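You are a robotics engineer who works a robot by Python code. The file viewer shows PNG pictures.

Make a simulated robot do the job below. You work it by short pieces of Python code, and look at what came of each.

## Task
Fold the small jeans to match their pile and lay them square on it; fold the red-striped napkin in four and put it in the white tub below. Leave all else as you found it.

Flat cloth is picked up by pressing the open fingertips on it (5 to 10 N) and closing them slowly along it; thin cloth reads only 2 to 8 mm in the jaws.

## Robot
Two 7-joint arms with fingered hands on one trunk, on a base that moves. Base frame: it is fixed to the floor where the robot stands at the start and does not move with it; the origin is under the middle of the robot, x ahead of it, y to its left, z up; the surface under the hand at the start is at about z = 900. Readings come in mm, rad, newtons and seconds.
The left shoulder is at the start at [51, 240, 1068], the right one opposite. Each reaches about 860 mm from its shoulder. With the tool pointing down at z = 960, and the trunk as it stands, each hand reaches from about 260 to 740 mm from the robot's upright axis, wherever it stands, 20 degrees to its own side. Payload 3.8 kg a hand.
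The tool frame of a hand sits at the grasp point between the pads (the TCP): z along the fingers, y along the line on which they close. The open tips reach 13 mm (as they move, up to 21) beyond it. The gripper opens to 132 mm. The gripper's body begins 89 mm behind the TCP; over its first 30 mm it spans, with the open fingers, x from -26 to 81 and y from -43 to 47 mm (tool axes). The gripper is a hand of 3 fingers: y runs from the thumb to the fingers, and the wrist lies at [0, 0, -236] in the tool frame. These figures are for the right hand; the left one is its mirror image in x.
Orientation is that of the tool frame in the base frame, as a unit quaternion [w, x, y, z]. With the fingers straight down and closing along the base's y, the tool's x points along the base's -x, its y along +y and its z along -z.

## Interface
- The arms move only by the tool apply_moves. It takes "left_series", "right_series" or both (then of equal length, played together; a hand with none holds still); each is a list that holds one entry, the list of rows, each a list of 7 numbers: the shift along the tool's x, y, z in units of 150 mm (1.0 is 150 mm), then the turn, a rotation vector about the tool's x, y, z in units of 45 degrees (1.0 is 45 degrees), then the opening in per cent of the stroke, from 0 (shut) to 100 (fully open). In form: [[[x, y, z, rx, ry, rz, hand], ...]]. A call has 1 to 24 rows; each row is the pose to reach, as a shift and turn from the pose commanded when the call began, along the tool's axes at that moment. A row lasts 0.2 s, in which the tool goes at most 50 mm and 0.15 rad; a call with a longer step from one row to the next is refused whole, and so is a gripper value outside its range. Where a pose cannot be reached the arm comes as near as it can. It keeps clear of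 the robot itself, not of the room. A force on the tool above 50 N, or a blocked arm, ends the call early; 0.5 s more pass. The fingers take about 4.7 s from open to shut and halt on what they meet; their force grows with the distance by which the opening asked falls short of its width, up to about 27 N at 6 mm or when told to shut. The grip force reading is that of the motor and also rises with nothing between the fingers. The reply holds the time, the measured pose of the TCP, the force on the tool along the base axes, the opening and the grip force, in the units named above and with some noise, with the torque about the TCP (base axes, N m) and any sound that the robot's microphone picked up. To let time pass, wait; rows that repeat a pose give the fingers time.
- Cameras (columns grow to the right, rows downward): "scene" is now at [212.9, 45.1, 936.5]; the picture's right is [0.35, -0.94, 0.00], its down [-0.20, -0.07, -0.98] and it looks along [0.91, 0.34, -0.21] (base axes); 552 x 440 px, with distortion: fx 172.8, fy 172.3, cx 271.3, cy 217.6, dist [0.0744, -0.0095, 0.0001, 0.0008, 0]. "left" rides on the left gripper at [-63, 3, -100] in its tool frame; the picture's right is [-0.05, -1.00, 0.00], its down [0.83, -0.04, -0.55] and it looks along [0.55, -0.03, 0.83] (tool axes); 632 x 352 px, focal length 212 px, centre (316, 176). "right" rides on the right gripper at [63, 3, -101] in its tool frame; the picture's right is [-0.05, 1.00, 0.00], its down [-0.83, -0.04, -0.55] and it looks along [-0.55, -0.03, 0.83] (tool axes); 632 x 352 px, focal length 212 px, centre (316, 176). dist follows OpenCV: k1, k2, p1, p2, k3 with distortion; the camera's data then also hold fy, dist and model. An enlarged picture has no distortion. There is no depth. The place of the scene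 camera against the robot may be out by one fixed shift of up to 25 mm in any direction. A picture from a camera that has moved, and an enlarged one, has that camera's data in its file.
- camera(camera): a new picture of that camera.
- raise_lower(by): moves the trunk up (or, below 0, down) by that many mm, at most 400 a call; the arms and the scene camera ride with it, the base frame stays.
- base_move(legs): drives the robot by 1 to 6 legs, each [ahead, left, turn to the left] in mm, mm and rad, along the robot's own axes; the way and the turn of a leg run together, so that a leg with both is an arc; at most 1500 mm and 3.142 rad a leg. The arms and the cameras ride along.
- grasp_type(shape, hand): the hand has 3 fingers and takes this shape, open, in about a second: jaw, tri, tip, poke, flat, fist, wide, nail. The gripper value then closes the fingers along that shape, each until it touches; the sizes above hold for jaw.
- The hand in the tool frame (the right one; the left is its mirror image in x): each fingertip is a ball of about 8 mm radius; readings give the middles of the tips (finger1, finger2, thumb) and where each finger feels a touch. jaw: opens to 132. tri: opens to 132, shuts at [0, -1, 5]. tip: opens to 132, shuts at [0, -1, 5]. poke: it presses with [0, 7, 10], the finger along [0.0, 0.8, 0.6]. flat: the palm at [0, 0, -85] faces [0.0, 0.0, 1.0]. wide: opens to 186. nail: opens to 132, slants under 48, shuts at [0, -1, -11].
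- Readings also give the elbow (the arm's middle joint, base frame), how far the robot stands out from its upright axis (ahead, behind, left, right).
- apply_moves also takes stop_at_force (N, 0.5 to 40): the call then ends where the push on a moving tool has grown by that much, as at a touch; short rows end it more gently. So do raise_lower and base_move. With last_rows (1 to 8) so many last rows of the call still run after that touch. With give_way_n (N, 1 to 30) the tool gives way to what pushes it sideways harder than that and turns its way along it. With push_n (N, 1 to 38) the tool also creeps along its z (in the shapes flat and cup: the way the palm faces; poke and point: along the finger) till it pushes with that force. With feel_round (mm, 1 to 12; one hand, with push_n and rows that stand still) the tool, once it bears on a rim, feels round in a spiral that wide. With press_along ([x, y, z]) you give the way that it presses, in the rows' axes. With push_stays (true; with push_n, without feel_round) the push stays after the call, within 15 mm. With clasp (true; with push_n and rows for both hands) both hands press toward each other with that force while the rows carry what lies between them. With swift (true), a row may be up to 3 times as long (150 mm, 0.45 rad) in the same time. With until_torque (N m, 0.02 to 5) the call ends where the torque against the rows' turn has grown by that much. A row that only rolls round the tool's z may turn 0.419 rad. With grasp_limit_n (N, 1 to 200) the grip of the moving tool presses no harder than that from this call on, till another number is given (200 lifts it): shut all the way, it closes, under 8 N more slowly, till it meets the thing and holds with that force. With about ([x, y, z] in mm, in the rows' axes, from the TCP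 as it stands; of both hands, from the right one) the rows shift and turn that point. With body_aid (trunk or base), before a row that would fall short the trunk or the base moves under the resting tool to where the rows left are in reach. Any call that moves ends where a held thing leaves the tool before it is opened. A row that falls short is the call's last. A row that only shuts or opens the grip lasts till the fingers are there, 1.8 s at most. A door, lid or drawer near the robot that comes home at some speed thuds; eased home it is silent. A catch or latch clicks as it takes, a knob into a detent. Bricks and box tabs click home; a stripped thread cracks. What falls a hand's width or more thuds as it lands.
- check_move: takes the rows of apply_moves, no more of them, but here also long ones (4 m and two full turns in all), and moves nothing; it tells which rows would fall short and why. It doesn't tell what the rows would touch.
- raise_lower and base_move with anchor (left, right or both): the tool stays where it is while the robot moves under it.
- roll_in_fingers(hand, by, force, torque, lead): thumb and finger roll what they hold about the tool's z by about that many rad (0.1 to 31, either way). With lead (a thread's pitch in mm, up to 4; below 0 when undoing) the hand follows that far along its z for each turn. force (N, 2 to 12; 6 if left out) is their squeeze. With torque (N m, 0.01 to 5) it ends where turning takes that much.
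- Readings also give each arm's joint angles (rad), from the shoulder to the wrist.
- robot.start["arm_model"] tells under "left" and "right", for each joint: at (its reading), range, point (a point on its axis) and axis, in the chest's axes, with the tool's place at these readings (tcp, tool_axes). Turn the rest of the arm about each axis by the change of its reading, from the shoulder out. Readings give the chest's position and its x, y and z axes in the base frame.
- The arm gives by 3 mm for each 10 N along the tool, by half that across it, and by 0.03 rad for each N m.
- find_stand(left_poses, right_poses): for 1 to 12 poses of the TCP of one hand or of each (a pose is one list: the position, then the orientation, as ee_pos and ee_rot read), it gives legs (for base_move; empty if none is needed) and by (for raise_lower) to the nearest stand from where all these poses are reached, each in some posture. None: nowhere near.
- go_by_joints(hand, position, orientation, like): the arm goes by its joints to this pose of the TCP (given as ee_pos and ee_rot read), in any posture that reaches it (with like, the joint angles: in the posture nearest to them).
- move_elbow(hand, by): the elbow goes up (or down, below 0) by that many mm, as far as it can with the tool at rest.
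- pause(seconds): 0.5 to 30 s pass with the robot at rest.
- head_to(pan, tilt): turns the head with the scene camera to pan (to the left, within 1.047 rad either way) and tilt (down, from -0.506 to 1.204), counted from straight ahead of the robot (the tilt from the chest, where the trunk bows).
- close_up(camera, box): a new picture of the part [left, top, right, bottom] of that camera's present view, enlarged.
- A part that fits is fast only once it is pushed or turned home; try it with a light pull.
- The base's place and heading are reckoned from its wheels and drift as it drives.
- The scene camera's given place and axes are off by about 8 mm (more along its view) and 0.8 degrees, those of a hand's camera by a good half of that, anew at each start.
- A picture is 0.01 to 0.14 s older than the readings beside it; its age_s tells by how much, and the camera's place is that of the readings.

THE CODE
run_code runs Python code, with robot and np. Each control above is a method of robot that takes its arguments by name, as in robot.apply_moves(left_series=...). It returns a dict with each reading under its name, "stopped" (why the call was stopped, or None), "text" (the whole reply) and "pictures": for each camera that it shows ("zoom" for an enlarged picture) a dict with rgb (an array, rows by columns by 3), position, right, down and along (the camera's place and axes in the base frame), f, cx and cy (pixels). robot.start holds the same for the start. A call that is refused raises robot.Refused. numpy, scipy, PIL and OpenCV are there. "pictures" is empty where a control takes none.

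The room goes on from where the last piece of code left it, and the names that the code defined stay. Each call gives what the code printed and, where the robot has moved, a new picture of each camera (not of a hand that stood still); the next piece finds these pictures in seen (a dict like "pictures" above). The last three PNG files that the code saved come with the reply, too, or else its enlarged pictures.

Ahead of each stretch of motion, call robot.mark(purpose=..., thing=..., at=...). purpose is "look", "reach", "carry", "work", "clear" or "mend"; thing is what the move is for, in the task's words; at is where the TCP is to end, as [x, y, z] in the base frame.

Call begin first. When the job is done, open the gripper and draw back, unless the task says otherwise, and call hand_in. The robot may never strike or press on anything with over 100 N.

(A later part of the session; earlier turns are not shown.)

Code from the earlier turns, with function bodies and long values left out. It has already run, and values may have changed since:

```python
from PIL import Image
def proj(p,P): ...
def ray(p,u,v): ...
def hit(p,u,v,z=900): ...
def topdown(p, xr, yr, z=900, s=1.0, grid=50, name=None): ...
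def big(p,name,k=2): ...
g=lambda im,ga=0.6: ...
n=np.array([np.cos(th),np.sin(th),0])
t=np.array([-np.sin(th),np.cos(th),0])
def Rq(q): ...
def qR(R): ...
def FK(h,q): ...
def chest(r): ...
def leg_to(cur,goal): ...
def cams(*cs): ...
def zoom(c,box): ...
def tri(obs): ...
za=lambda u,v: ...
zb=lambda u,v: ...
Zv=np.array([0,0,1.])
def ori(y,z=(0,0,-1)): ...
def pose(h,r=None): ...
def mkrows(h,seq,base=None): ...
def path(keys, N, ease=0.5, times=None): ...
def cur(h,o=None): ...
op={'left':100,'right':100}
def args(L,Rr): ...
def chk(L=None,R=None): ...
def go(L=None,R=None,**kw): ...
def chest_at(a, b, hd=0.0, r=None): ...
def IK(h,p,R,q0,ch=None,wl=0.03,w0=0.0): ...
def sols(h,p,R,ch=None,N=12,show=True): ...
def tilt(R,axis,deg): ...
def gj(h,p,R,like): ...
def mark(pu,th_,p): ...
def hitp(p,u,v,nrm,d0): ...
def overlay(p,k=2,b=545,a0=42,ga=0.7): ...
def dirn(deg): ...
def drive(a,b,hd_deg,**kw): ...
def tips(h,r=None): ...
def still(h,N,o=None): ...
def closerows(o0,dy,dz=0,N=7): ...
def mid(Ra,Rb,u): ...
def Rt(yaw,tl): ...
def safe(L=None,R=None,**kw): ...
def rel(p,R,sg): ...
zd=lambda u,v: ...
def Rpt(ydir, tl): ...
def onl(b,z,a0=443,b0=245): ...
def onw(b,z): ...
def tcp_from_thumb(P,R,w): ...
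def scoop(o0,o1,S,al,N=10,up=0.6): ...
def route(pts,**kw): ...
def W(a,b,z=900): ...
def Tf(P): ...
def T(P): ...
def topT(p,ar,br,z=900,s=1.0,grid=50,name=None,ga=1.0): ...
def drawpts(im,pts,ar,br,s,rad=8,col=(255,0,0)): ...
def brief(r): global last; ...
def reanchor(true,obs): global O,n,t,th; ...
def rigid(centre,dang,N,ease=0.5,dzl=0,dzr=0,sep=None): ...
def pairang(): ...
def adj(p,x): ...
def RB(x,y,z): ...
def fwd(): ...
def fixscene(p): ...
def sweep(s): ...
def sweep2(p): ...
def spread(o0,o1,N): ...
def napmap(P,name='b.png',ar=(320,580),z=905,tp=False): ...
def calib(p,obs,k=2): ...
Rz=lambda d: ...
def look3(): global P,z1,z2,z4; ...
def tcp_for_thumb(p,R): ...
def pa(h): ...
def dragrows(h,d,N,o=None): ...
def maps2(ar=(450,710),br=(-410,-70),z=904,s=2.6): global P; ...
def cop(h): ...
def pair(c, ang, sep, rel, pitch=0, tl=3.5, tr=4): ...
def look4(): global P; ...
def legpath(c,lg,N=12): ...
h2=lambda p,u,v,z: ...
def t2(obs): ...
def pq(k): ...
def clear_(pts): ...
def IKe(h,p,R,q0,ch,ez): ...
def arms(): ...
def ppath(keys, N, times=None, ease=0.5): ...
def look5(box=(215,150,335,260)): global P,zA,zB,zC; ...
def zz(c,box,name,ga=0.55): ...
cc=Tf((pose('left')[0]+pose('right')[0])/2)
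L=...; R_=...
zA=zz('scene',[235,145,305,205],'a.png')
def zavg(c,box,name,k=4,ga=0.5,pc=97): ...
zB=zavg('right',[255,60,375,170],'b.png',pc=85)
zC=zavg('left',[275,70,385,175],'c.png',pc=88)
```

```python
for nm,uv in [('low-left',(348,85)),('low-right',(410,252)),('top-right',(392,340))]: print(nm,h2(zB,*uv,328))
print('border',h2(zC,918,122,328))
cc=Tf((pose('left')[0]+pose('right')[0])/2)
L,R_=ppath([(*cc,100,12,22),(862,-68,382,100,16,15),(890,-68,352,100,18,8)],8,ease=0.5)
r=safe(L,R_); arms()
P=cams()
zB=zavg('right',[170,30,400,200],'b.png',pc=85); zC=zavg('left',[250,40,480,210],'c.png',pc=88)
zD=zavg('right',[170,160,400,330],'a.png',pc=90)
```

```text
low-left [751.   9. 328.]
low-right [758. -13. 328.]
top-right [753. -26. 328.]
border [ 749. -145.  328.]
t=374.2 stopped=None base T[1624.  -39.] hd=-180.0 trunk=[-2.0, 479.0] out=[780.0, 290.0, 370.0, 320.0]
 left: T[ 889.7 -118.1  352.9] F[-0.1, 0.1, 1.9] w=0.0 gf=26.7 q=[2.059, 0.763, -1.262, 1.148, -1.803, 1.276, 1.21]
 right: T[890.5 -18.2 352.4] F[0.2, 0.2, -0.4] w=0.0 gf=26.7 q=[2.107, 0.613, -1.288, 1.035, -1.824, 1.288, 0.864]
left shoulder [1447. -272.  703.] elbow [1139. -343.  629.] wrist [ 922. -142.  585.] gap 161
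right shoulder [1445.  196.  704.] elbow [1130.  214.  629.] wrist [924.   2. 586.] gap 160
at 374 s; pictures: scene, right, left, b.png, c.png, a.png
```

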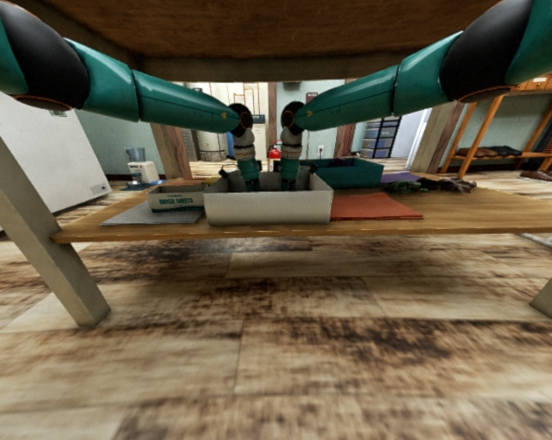

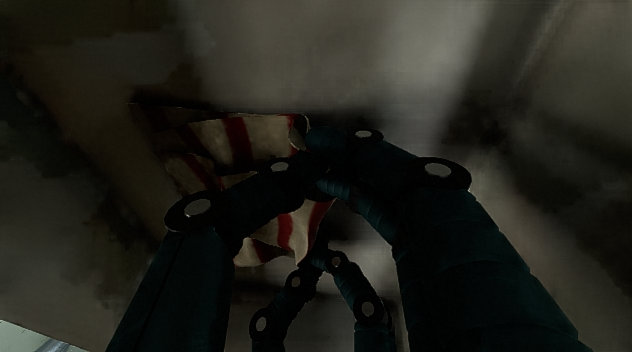

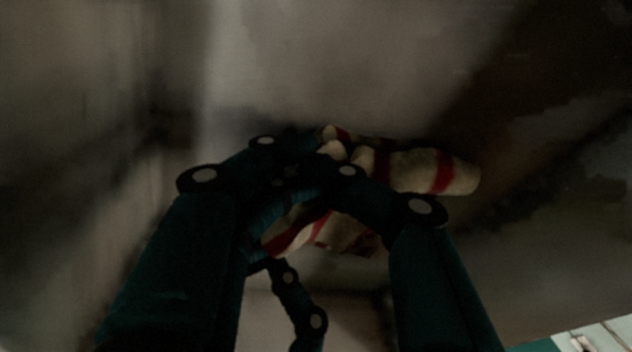

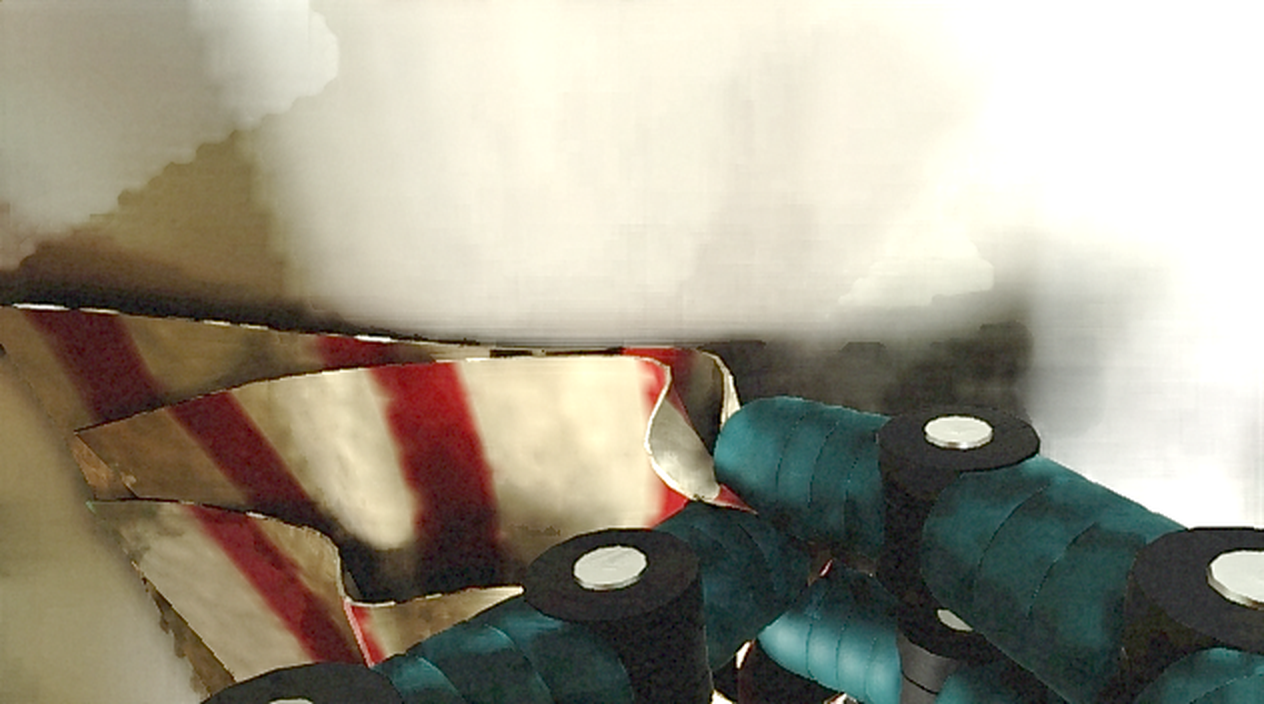

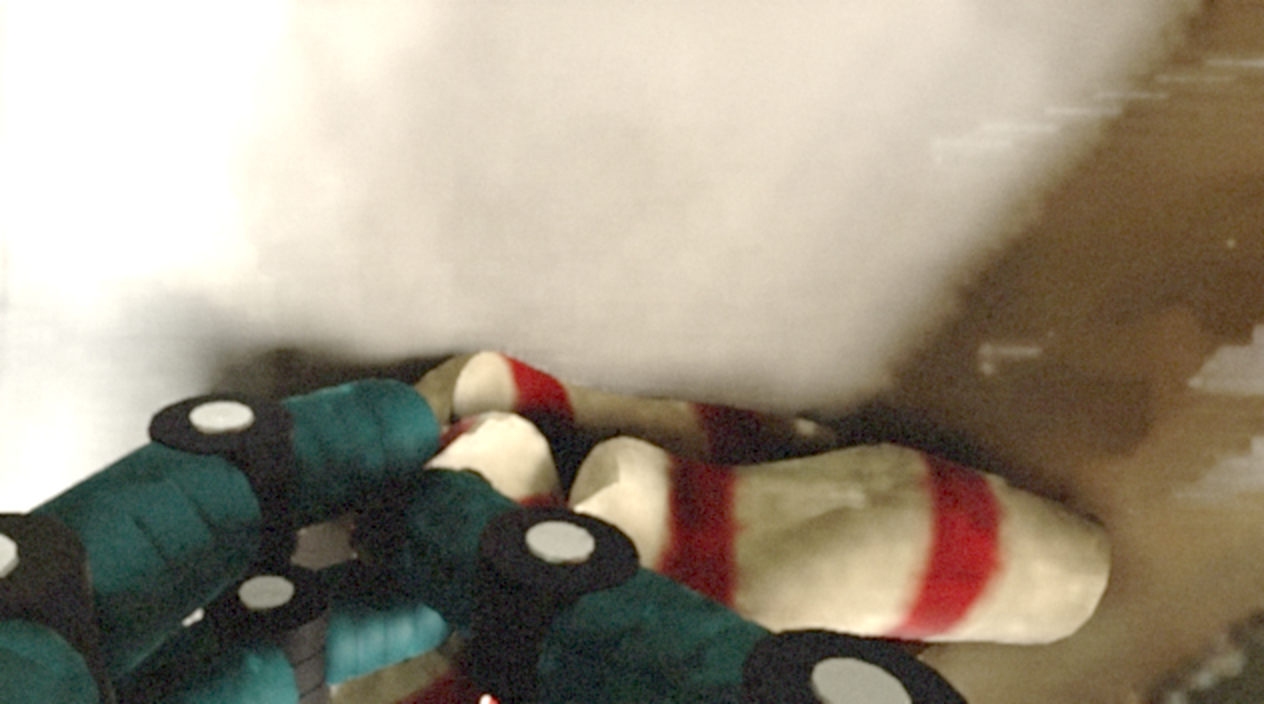

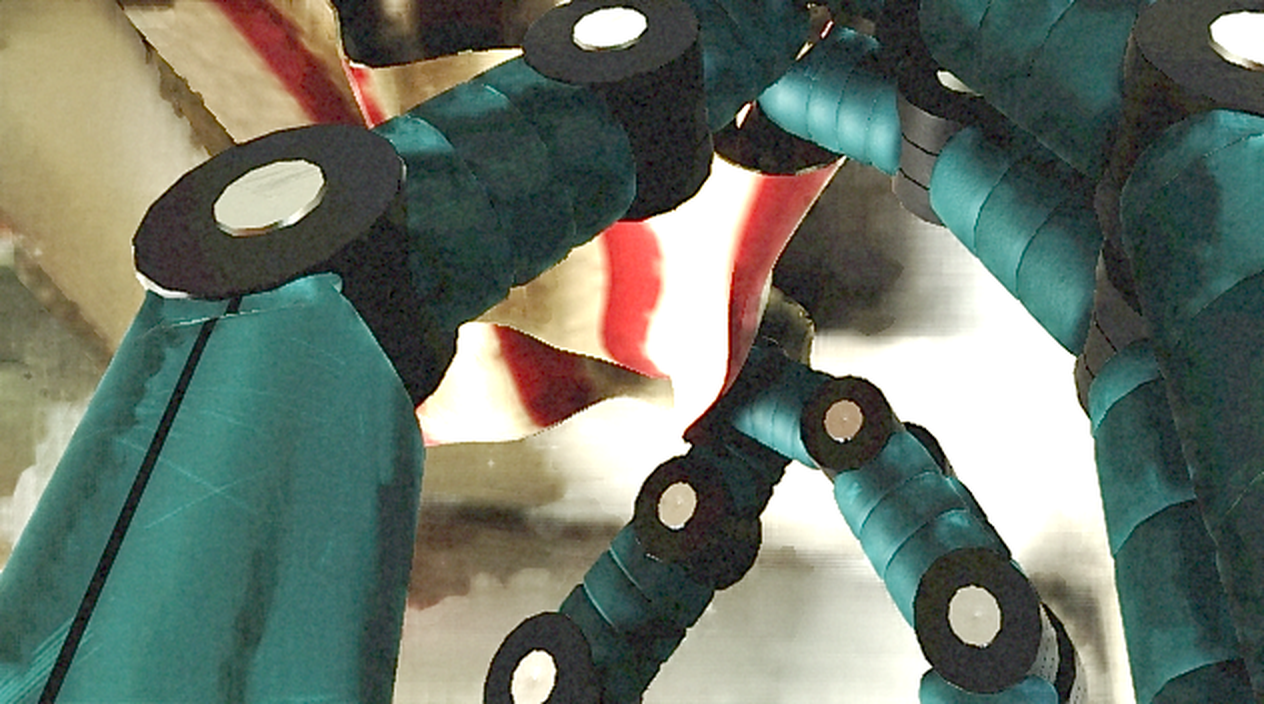

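```python
pl,Rl=pose('left'); pr,Rr=pose('right')
Rup=tilt(ori(n),t,0)
A,B=pair(W(880,-68,470),270,150,0,pitch=18,tl=2,tr=2)
L=path([cur('left'),(pl+2*n+4*Zv,Rl,9),(pl+4*n+14*Zv,Rl,20),(pl+4*n+40*Zv,Rl,27),(A[0],A[1],27)],14,ease=0,times=[0,3,6,8.5,14])
R_=path([cur('right'),(pr+2*n+3*Zv,Rr,9),(pr+4*n+13*Zv,Rr,20),(pr+4*n+40*Zv,Rr,27),(B[0],B[1],27)],14,ease=0,times=[0,3,6,8.5,14])
mark('clear','red-striped napkin',B[0])
r=safe(L,R_); arms()
def tubmaps(z=332,ar=(720,940),br=(-190,50),s=3):
    global P,PM
    P=cams(); ims=[]; PM={}
    for h in('left','right'):
        ps=[robot.camera(camera=h)['pictures'][h] for _ in range(4)]; A=np.mean([p['rgb'].astype(float) for p in ps],0)
        p=dict(ps[0]); p['rgb']=(np.clip(A/np.percentile(A.max(2),80),0,1)**0.55*255).astype('uint8'); PM[h]=p
        ims.append(topT(p,ar,br,z=z,s=s,grid=20))
    Image.fromarray(np.hstack(ims)).save('a.png'); big(PM['right'],'b.png',2); big(PM['left'],'c.png',2)
tubmaps()
```

```text
t=377.9 stopped=None base T[1624.  -39.] hd=-180.0 trunk=[-2.0, 479.0] out=[790.0, 290.0, 410.0, 370.0]
 left: T[ 879.2 -142.4  469.4] F[0.0, 0.2, 0.1] w=34.7 gf=0.1 q=[2.208, 0.934, -1.255, 1.429, -1.873, 1.386, 1.033]
 right: T[879.9   6.5 469.7] F[0.2, 0.6, -0.3] w=33.5 gf=0.1 q=[2.244, 0.789, -1.265, 1.337, -1.894, 1.412, 1.009]
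left shoulder [1446. -271.  706.] elbow [1142. -383.  690.] wrist [ 953. -151.  694.] gap 76
right shoulder [1444.  195.  706.] elbow [1127.  258.  688.] wrist [953.  15. 694.] gap 76
at 378 s; pictures: scene, right, left, a.png, b.png, c.png
```

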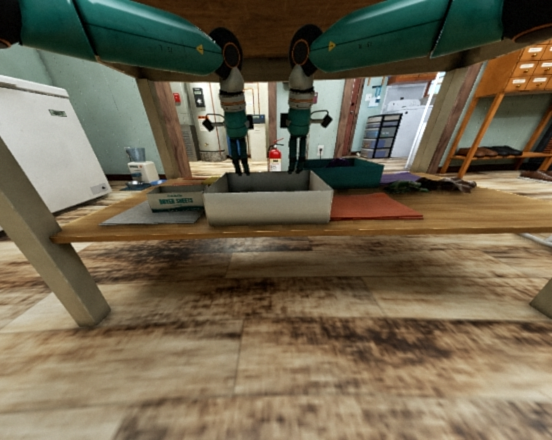

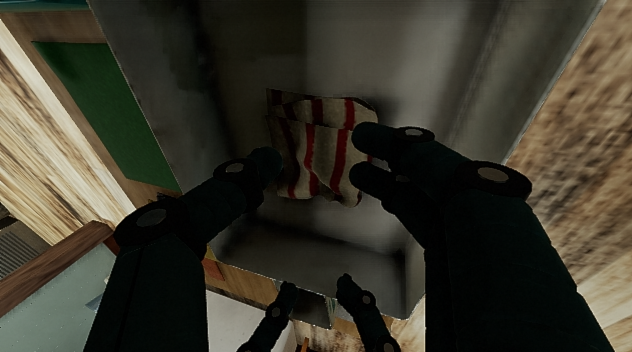

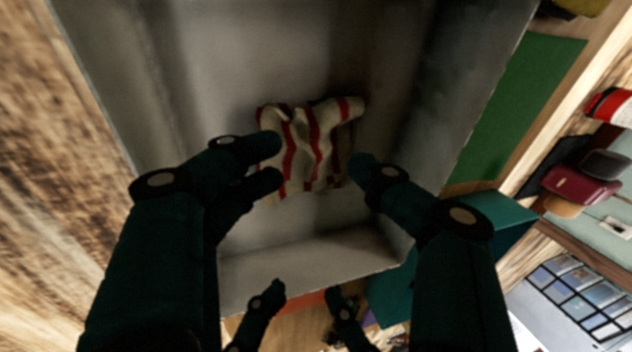

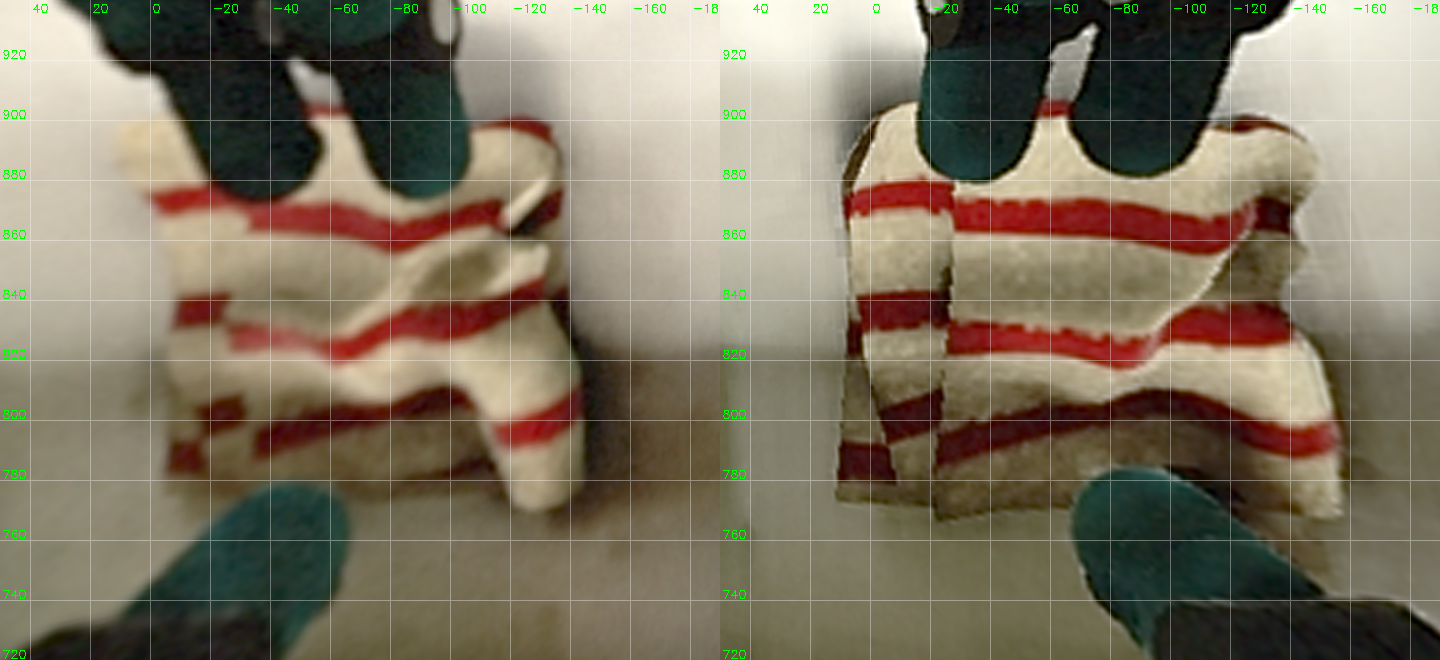

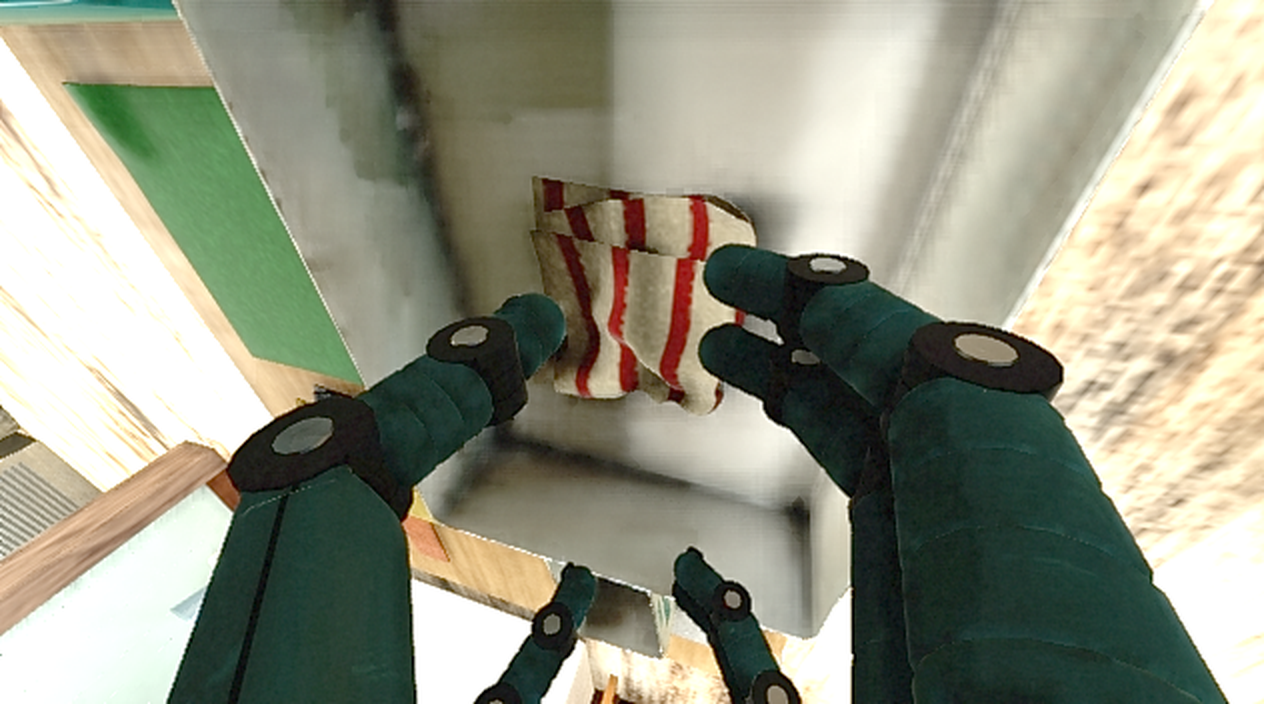

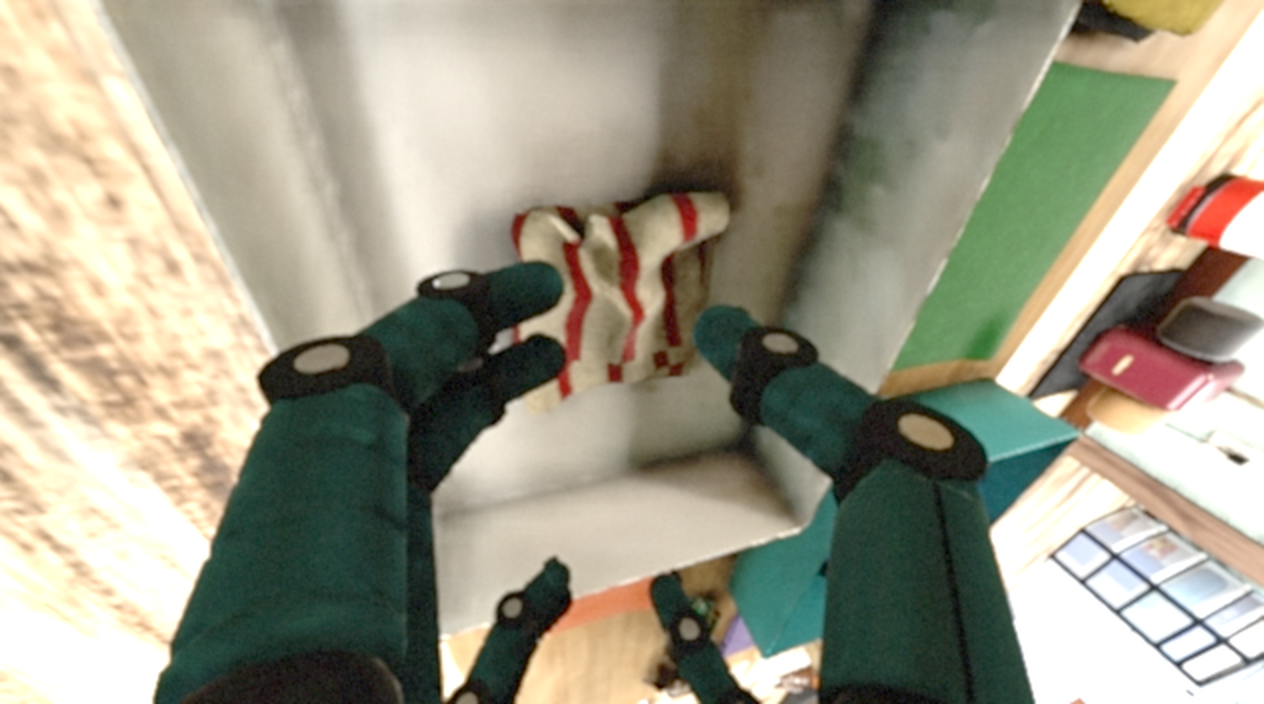

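```python
zB=zavg('right',[255,75,390,220],'b.png',pc=97,ga=0.55); zC=zavg('left',[245,80,380,215],'c.png',pc=97,ga=0.6)
```

```text
at 378 s; pictures: b.png, c.png
```

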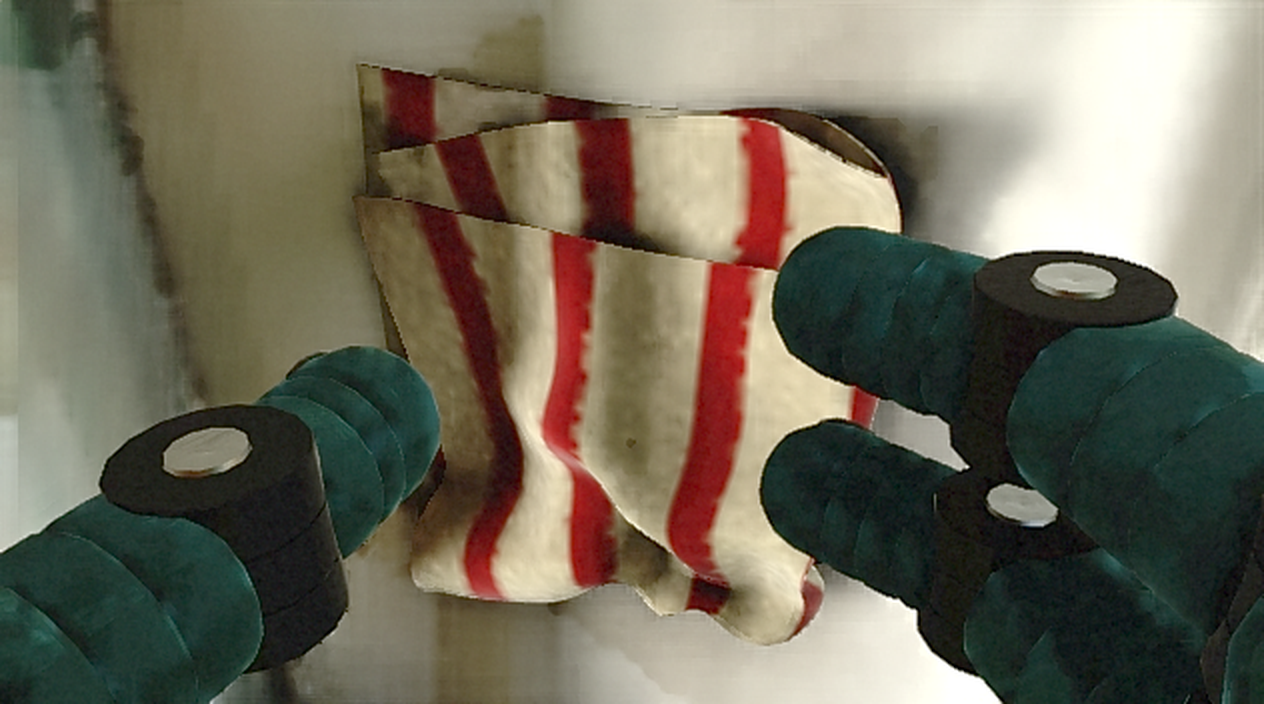

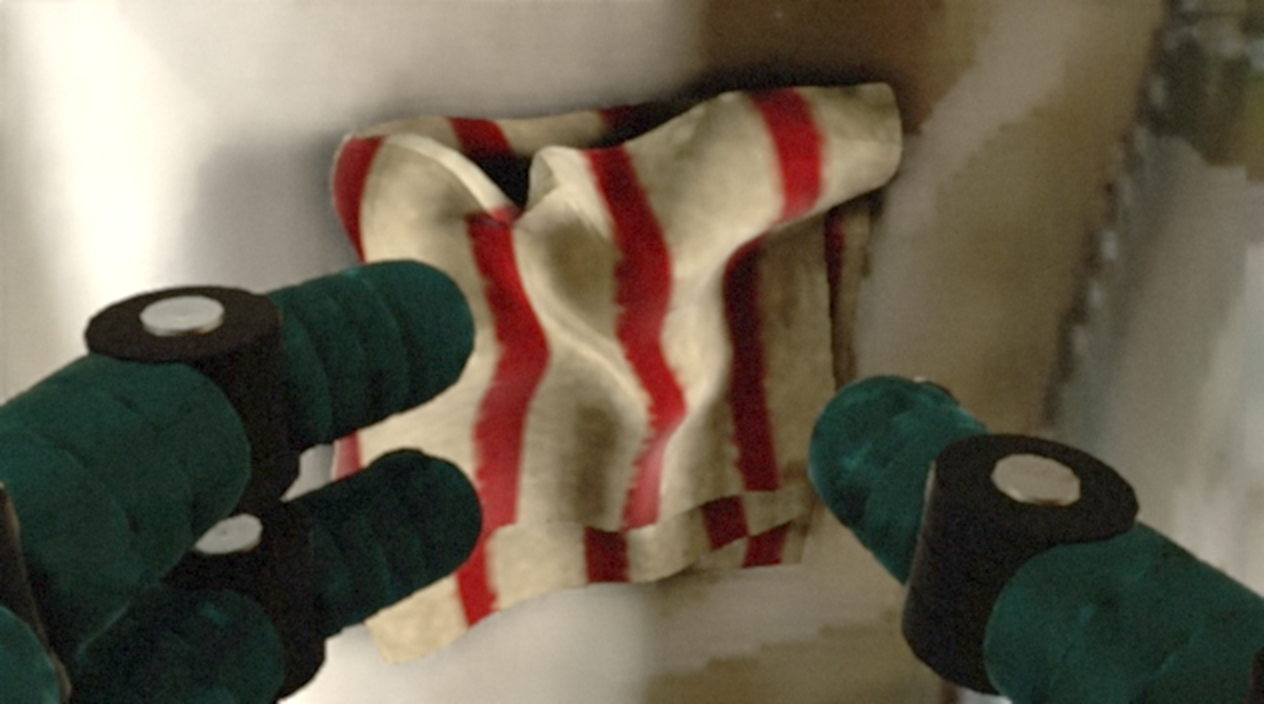

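```python
for nm,a_,b_ in [('low-left corner',(358,65),(800,563)),('low-left s1 edge',(408,72),(762,565)),('top-right corner',(355,197),(815,485)),('top s7 at free edge',(437,208),(758,489)),('top s6 at free edge',(574,236),(640,526)),('top s5 free edge',(732,264),(497,527)),
  ('low s6 at edge',(603,120),(605,582)),('low s5 at edge',(762,120),(478,622)),('border end',(415,580),(895,100)),('border s7',(485,597),(775,92)),('border s6',(592,585),(605,150)),('ridge at s6',(565,450),(668,410)),('ridge at s5',(705,575),(492,213)),('pinch corner',(775,640),(400,137))]:
    print(nm,t2([(zB,*a_),(zC,*b_)]))
```

```text
low-left corner (array([767.,   8., 320.]), [0.2, 0.2])
low-left s1 edge (array([780.,   7., 320.]), [0.5, 0.5])
top-right corner (array([766., -25., 325.]), [2.8, 2.8])
top s7 at free edge (array([787., -26., 324.]), [0.3, 0.3])
top s6 at free edge (array([828., -26., 333.]), [0.9, 0.9])
top s5 free edge (array([867., -29., 330.]), [1.1, 1.1])
low s6 at edge (array([833.,   1., 324.]), [0.4, 0.4])
low s5 at edge (array([872.,   5., 328.]), [0.6, 0.6])
border end (array([ 778., -143.,  343.]), [2.2, 2.2])
border s7 (array([ 805., -144.,  341.]), [4.5, 4.5])
border s6 (array([ 840., -132.,  339.]), [5.2, 5.2])
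ridge at s6 (array([832., -76., 353.]), [0.8, 0.8])
ridge at s5 (array([ 870., -120.,  340.]), [0.2, 0.2])
pinch corner (array([ 890., -137.,  342.]), [1.6, 1.6])
at 378 s; pictures: none, as the robot has not moved
```

```python
mark('work','red-striped napkin',W(840,-124,338))
r=robot.base_move(legs=[[70,0,0]]); brief(r); arms()
Dv=(87*n+12*t); Dv/=np.linalg.norm(Dv)
RL=ori(Dv); Pc=W(841,-123,0)
L=path([cur('left'),(Pc+410*Zv,mid(pose('left')[1],RL,0.8),50),(Pc+372*Zv,RL,54)],10,ease=0.5,times=[0,6,9])
chk(L+[(Pc+335*Zv,RL,54),(Pc+335*Zv-8*Dv,RL,66)],None)
r=safe(L,None); arms()
def tubmaps(z=332,ar=(720,940),br=(-190,50),s=3,tp=None):
    global P,PM
    ims=[]; PM={}
    for h in('left','right'):
        ps=[robot.camera(camera=h)['pictures'][h] for _ in range(4)]; A=np.mean([p['rgb'].astype(float) for p in ps],0)
        p=dict(ps[0]); p['rgb']=(np.clip(A/np.percentile(A.max(2),85),0,1)**0.55*255).astype('uint8'); PM[h]=p
        im=topT(p,ar,br,z=z,s=s,grid=20)
        ims.append(drawpts(im,tips(tp),ar,br,s,col=(0,0,255)) if tp else im)
    Image.fromarray(np.hstack(ims)).save('a.png'); big(PM['right'],'b.png',2); big(PM['left'],'c.png',2)
tubmaps(z=340,tp='left')
```

```text
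t=379.1 stopped=None base T[1554.  -41.] hd=-179.8 trunk=[-3.0, 478.0] out=[790.0, 290.0, 410.0, 360.0]
 left: T[ 807.7 -140.6  469.4] F[0.1, 0.0, 0.2] w=34.7 gf=0.0 q=[2.208, 0.934, -1.255, 1.429, -1.873, 1.386, 1.037]
 right: T[808.1   7.8 469.8] F[0.4, 0.5, -0.5] w=33.5 gf=0.1 q=[2.246, 0.787, -1.265, 1.333, -1.894, 1.414, 1.011]
left shoulder [1373. -271.  706.] elbow [1070. -382.  690.] wrist [ 881. -150.  694.] gap 76
right shoulder [1373.  195.  706.] elbow [1056.  258.  688.] wrist [881.  16. 695.] gap 75
every row is in reach
left fingertips at the last pose, as now bent (base frame): [[811.0, 245.0, 330.0], [798.0, 266.0, 330.0], [760.0, 227.0, 331.0]]
t=381.4 stopped=None base T[1554.  -41.] hd=-179.8 trunk=[-3.0, 478.0] out=[790.0, 290.0, 350.0, 370.0]
 left: T[ 840.8 -123.1  371.3] F[0.1, -0.2, -0.1] w=71.0 gf=0.1 q=[2.121, 0.719, -1.279, 1.082, -1.726, 1.468, 0.976]
 right: T[807.7   7.9 469.8] F[0.3, 0.5, -0.4] w=33.5 gf=0.0 q=[2.246, 0.787, -1.265, 1.333, -1.894, 1.414, 1.011]
left shoulder [1374. -272.  704.] elbow [1060. -323.  643.] wrist [ 840. -124.  607.] gap 131
right shoulder [1373.  195.  706.] elbow [1056.  258.  688.] wrist [880.  16. 695.] gap 75
at 381 s; pictures: scene, right, left, a.png, b.png, c.png
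```

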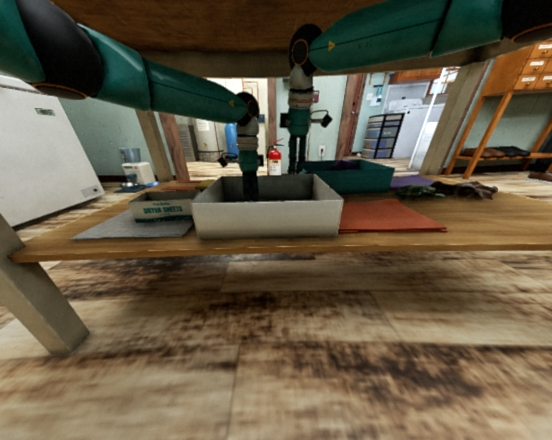

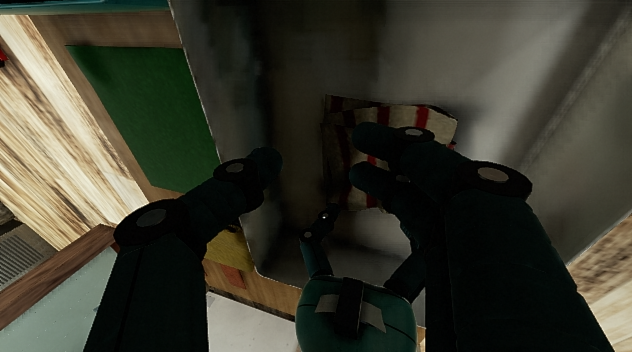

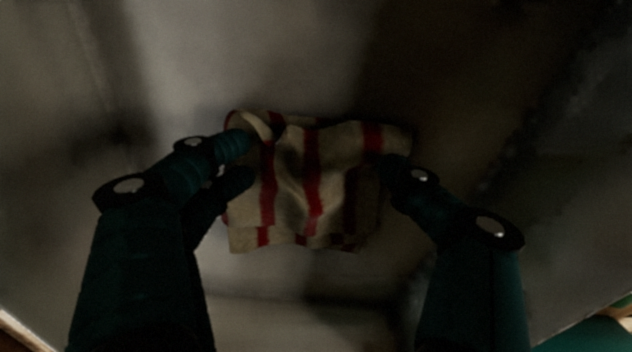

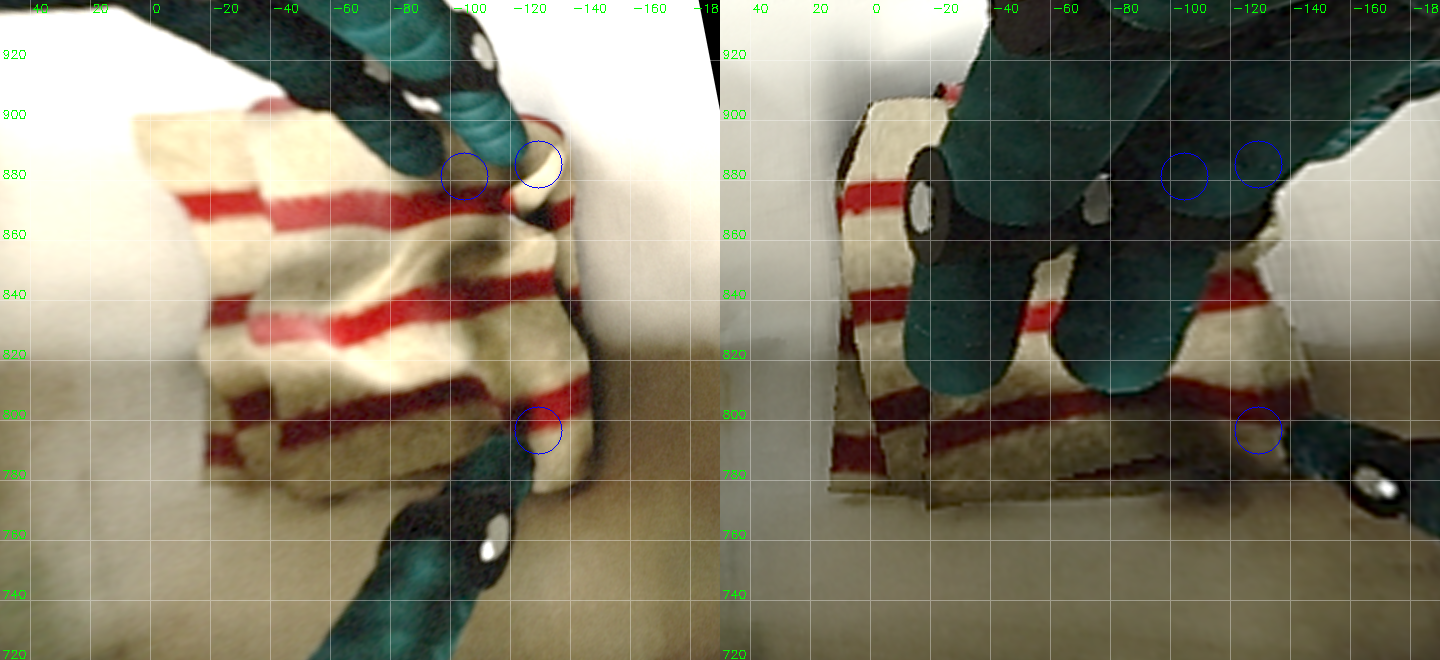

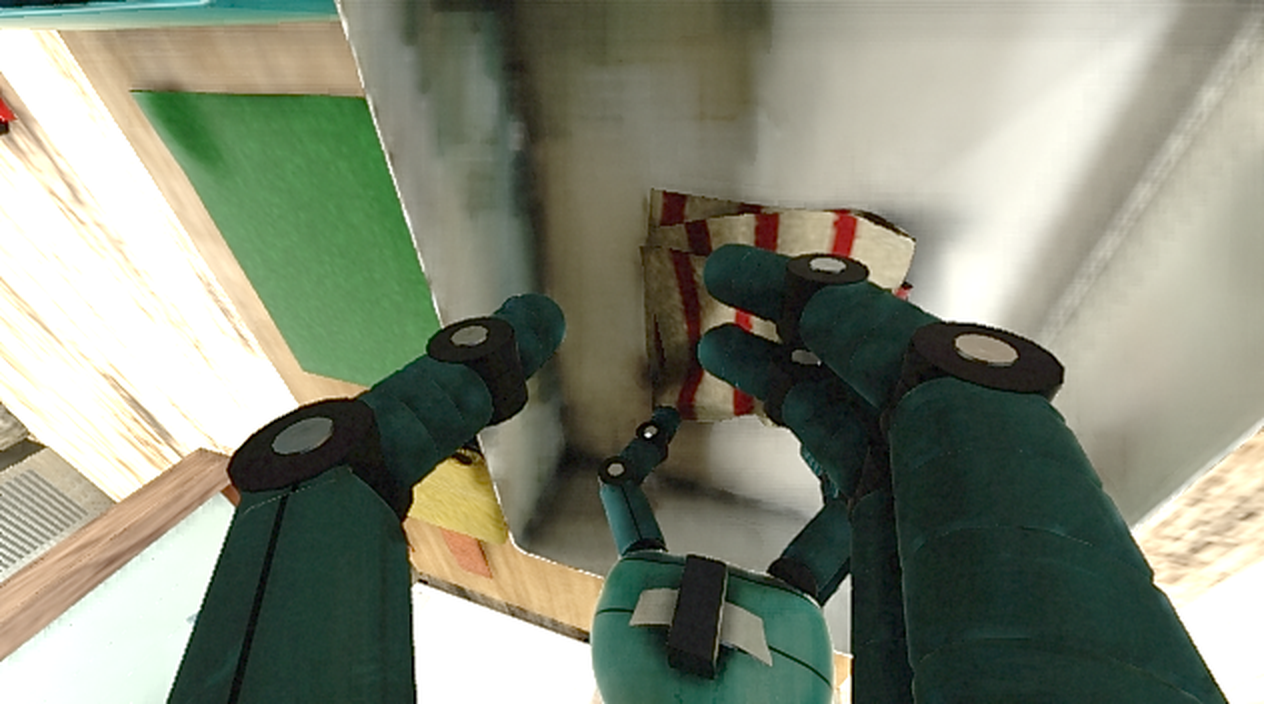

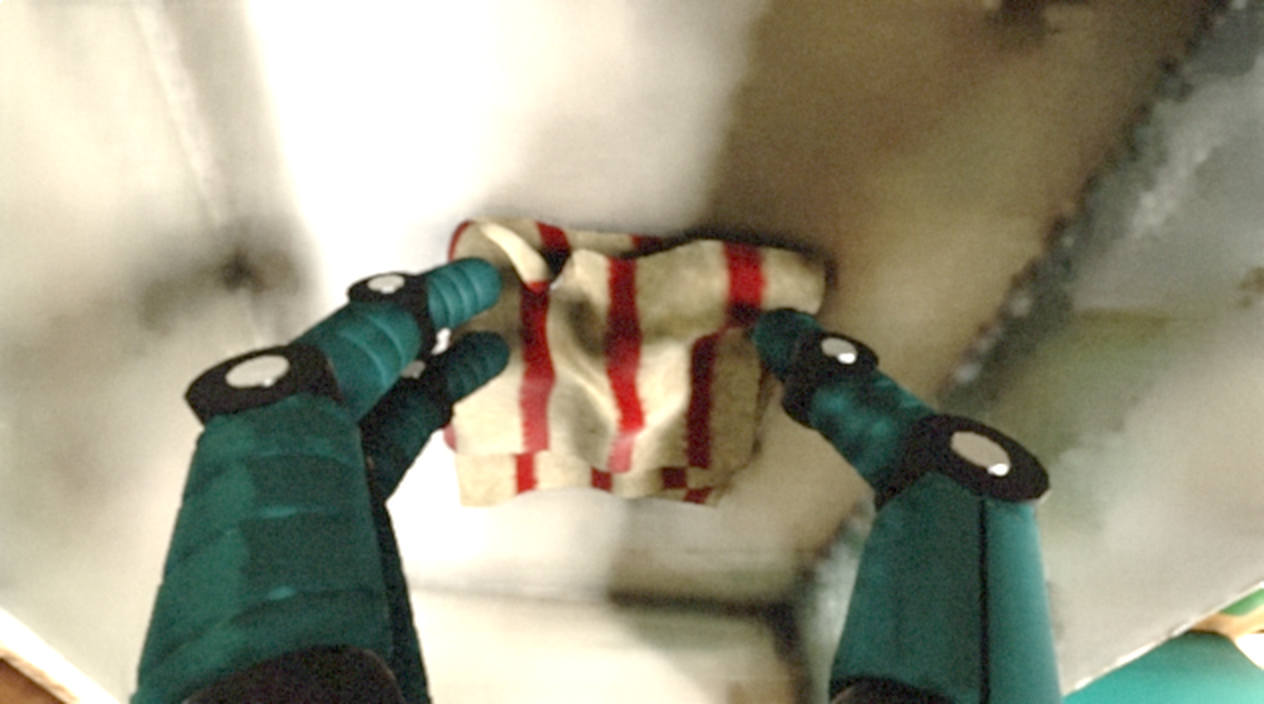

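```python
L=path([cur('left'),(Pc+343*Zv-3*t,RL,54)],4,ease=0.6)
r=safe(L,None)
r=robot.apply_moves(left_series=[still('left',4)],push_n=5); brief(r)
print([np.round(Tf(x),1) for x in tips('left')],r['left_moment'])
if r['left_ft_force'][2]>3:
    N=5; rows=[[0,-8*k/N/150,0,0,0,0,54+12*k/N] for k in range(1,N+1)]
    r=robot.apply_moves(left_series=[rows],push_n=5); op['left']=66; brief(r)
    print([np.round(Tf(x),1) for x in tips('left')],r['left_moment'])
    p0,R0=pose('left')
    L=path([cur('left'),(p0+50*Zv,R0,66)],4,ease=0.6)
    r=safe(L,None)
tubmaps(z=330)
```

```text
t=382.7 stopped=None base T[1554.  -41.] hd=-179.8 trunk=[-3.0, 478.0] out=[790.0, 290.0, 350.0, 370.0]
 left: T[ 840.5 -126.5  344.7] F[0.1, -0.5, 2.4] w=71.0 gf=0.1 q=[2.084, 0.703, -1.292, 1.056, -1.749, 1.419, 0.955]
 right: T[807.8   7.9 470. ] F[0.4, 0.4, -0.5] w=33.5 gf=0.0 q=[2.246, 0.789, -1.265, 1.333, -1.894, 1.414, 1.011]
t=383.9 stopped=None base T[1554.  -41.] hd=-179.8 trunk=[-3.0, 478.0] out=[790.0, 290.0, 350.0, 370.0]
 left: T[ 840.6 -126.1  341.3] F[0.3, -0.2, 2.3] w=71.8 gf=0.0 q=[2.079, 0.702, -1.292, 1.052, -1.751, 1.412, 0.953]
 right: T[807.8   7.9 470. ] F[0.4, 0.6, -0.6] w=33.5 gf=0.0 q=[2.246, 0.787, -1.265, 1.333, -1.894, 1.414, 1.011]
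[array([ 885.1, -132.3,  336.4]), array([ 882.1, -107.7,  335.8]), array([ 796.2, -132. ,  337. ])] [0.04, 0.0, -0.05]
at 384 s; pictures: scene, left, a.png, b.png, c.png
```

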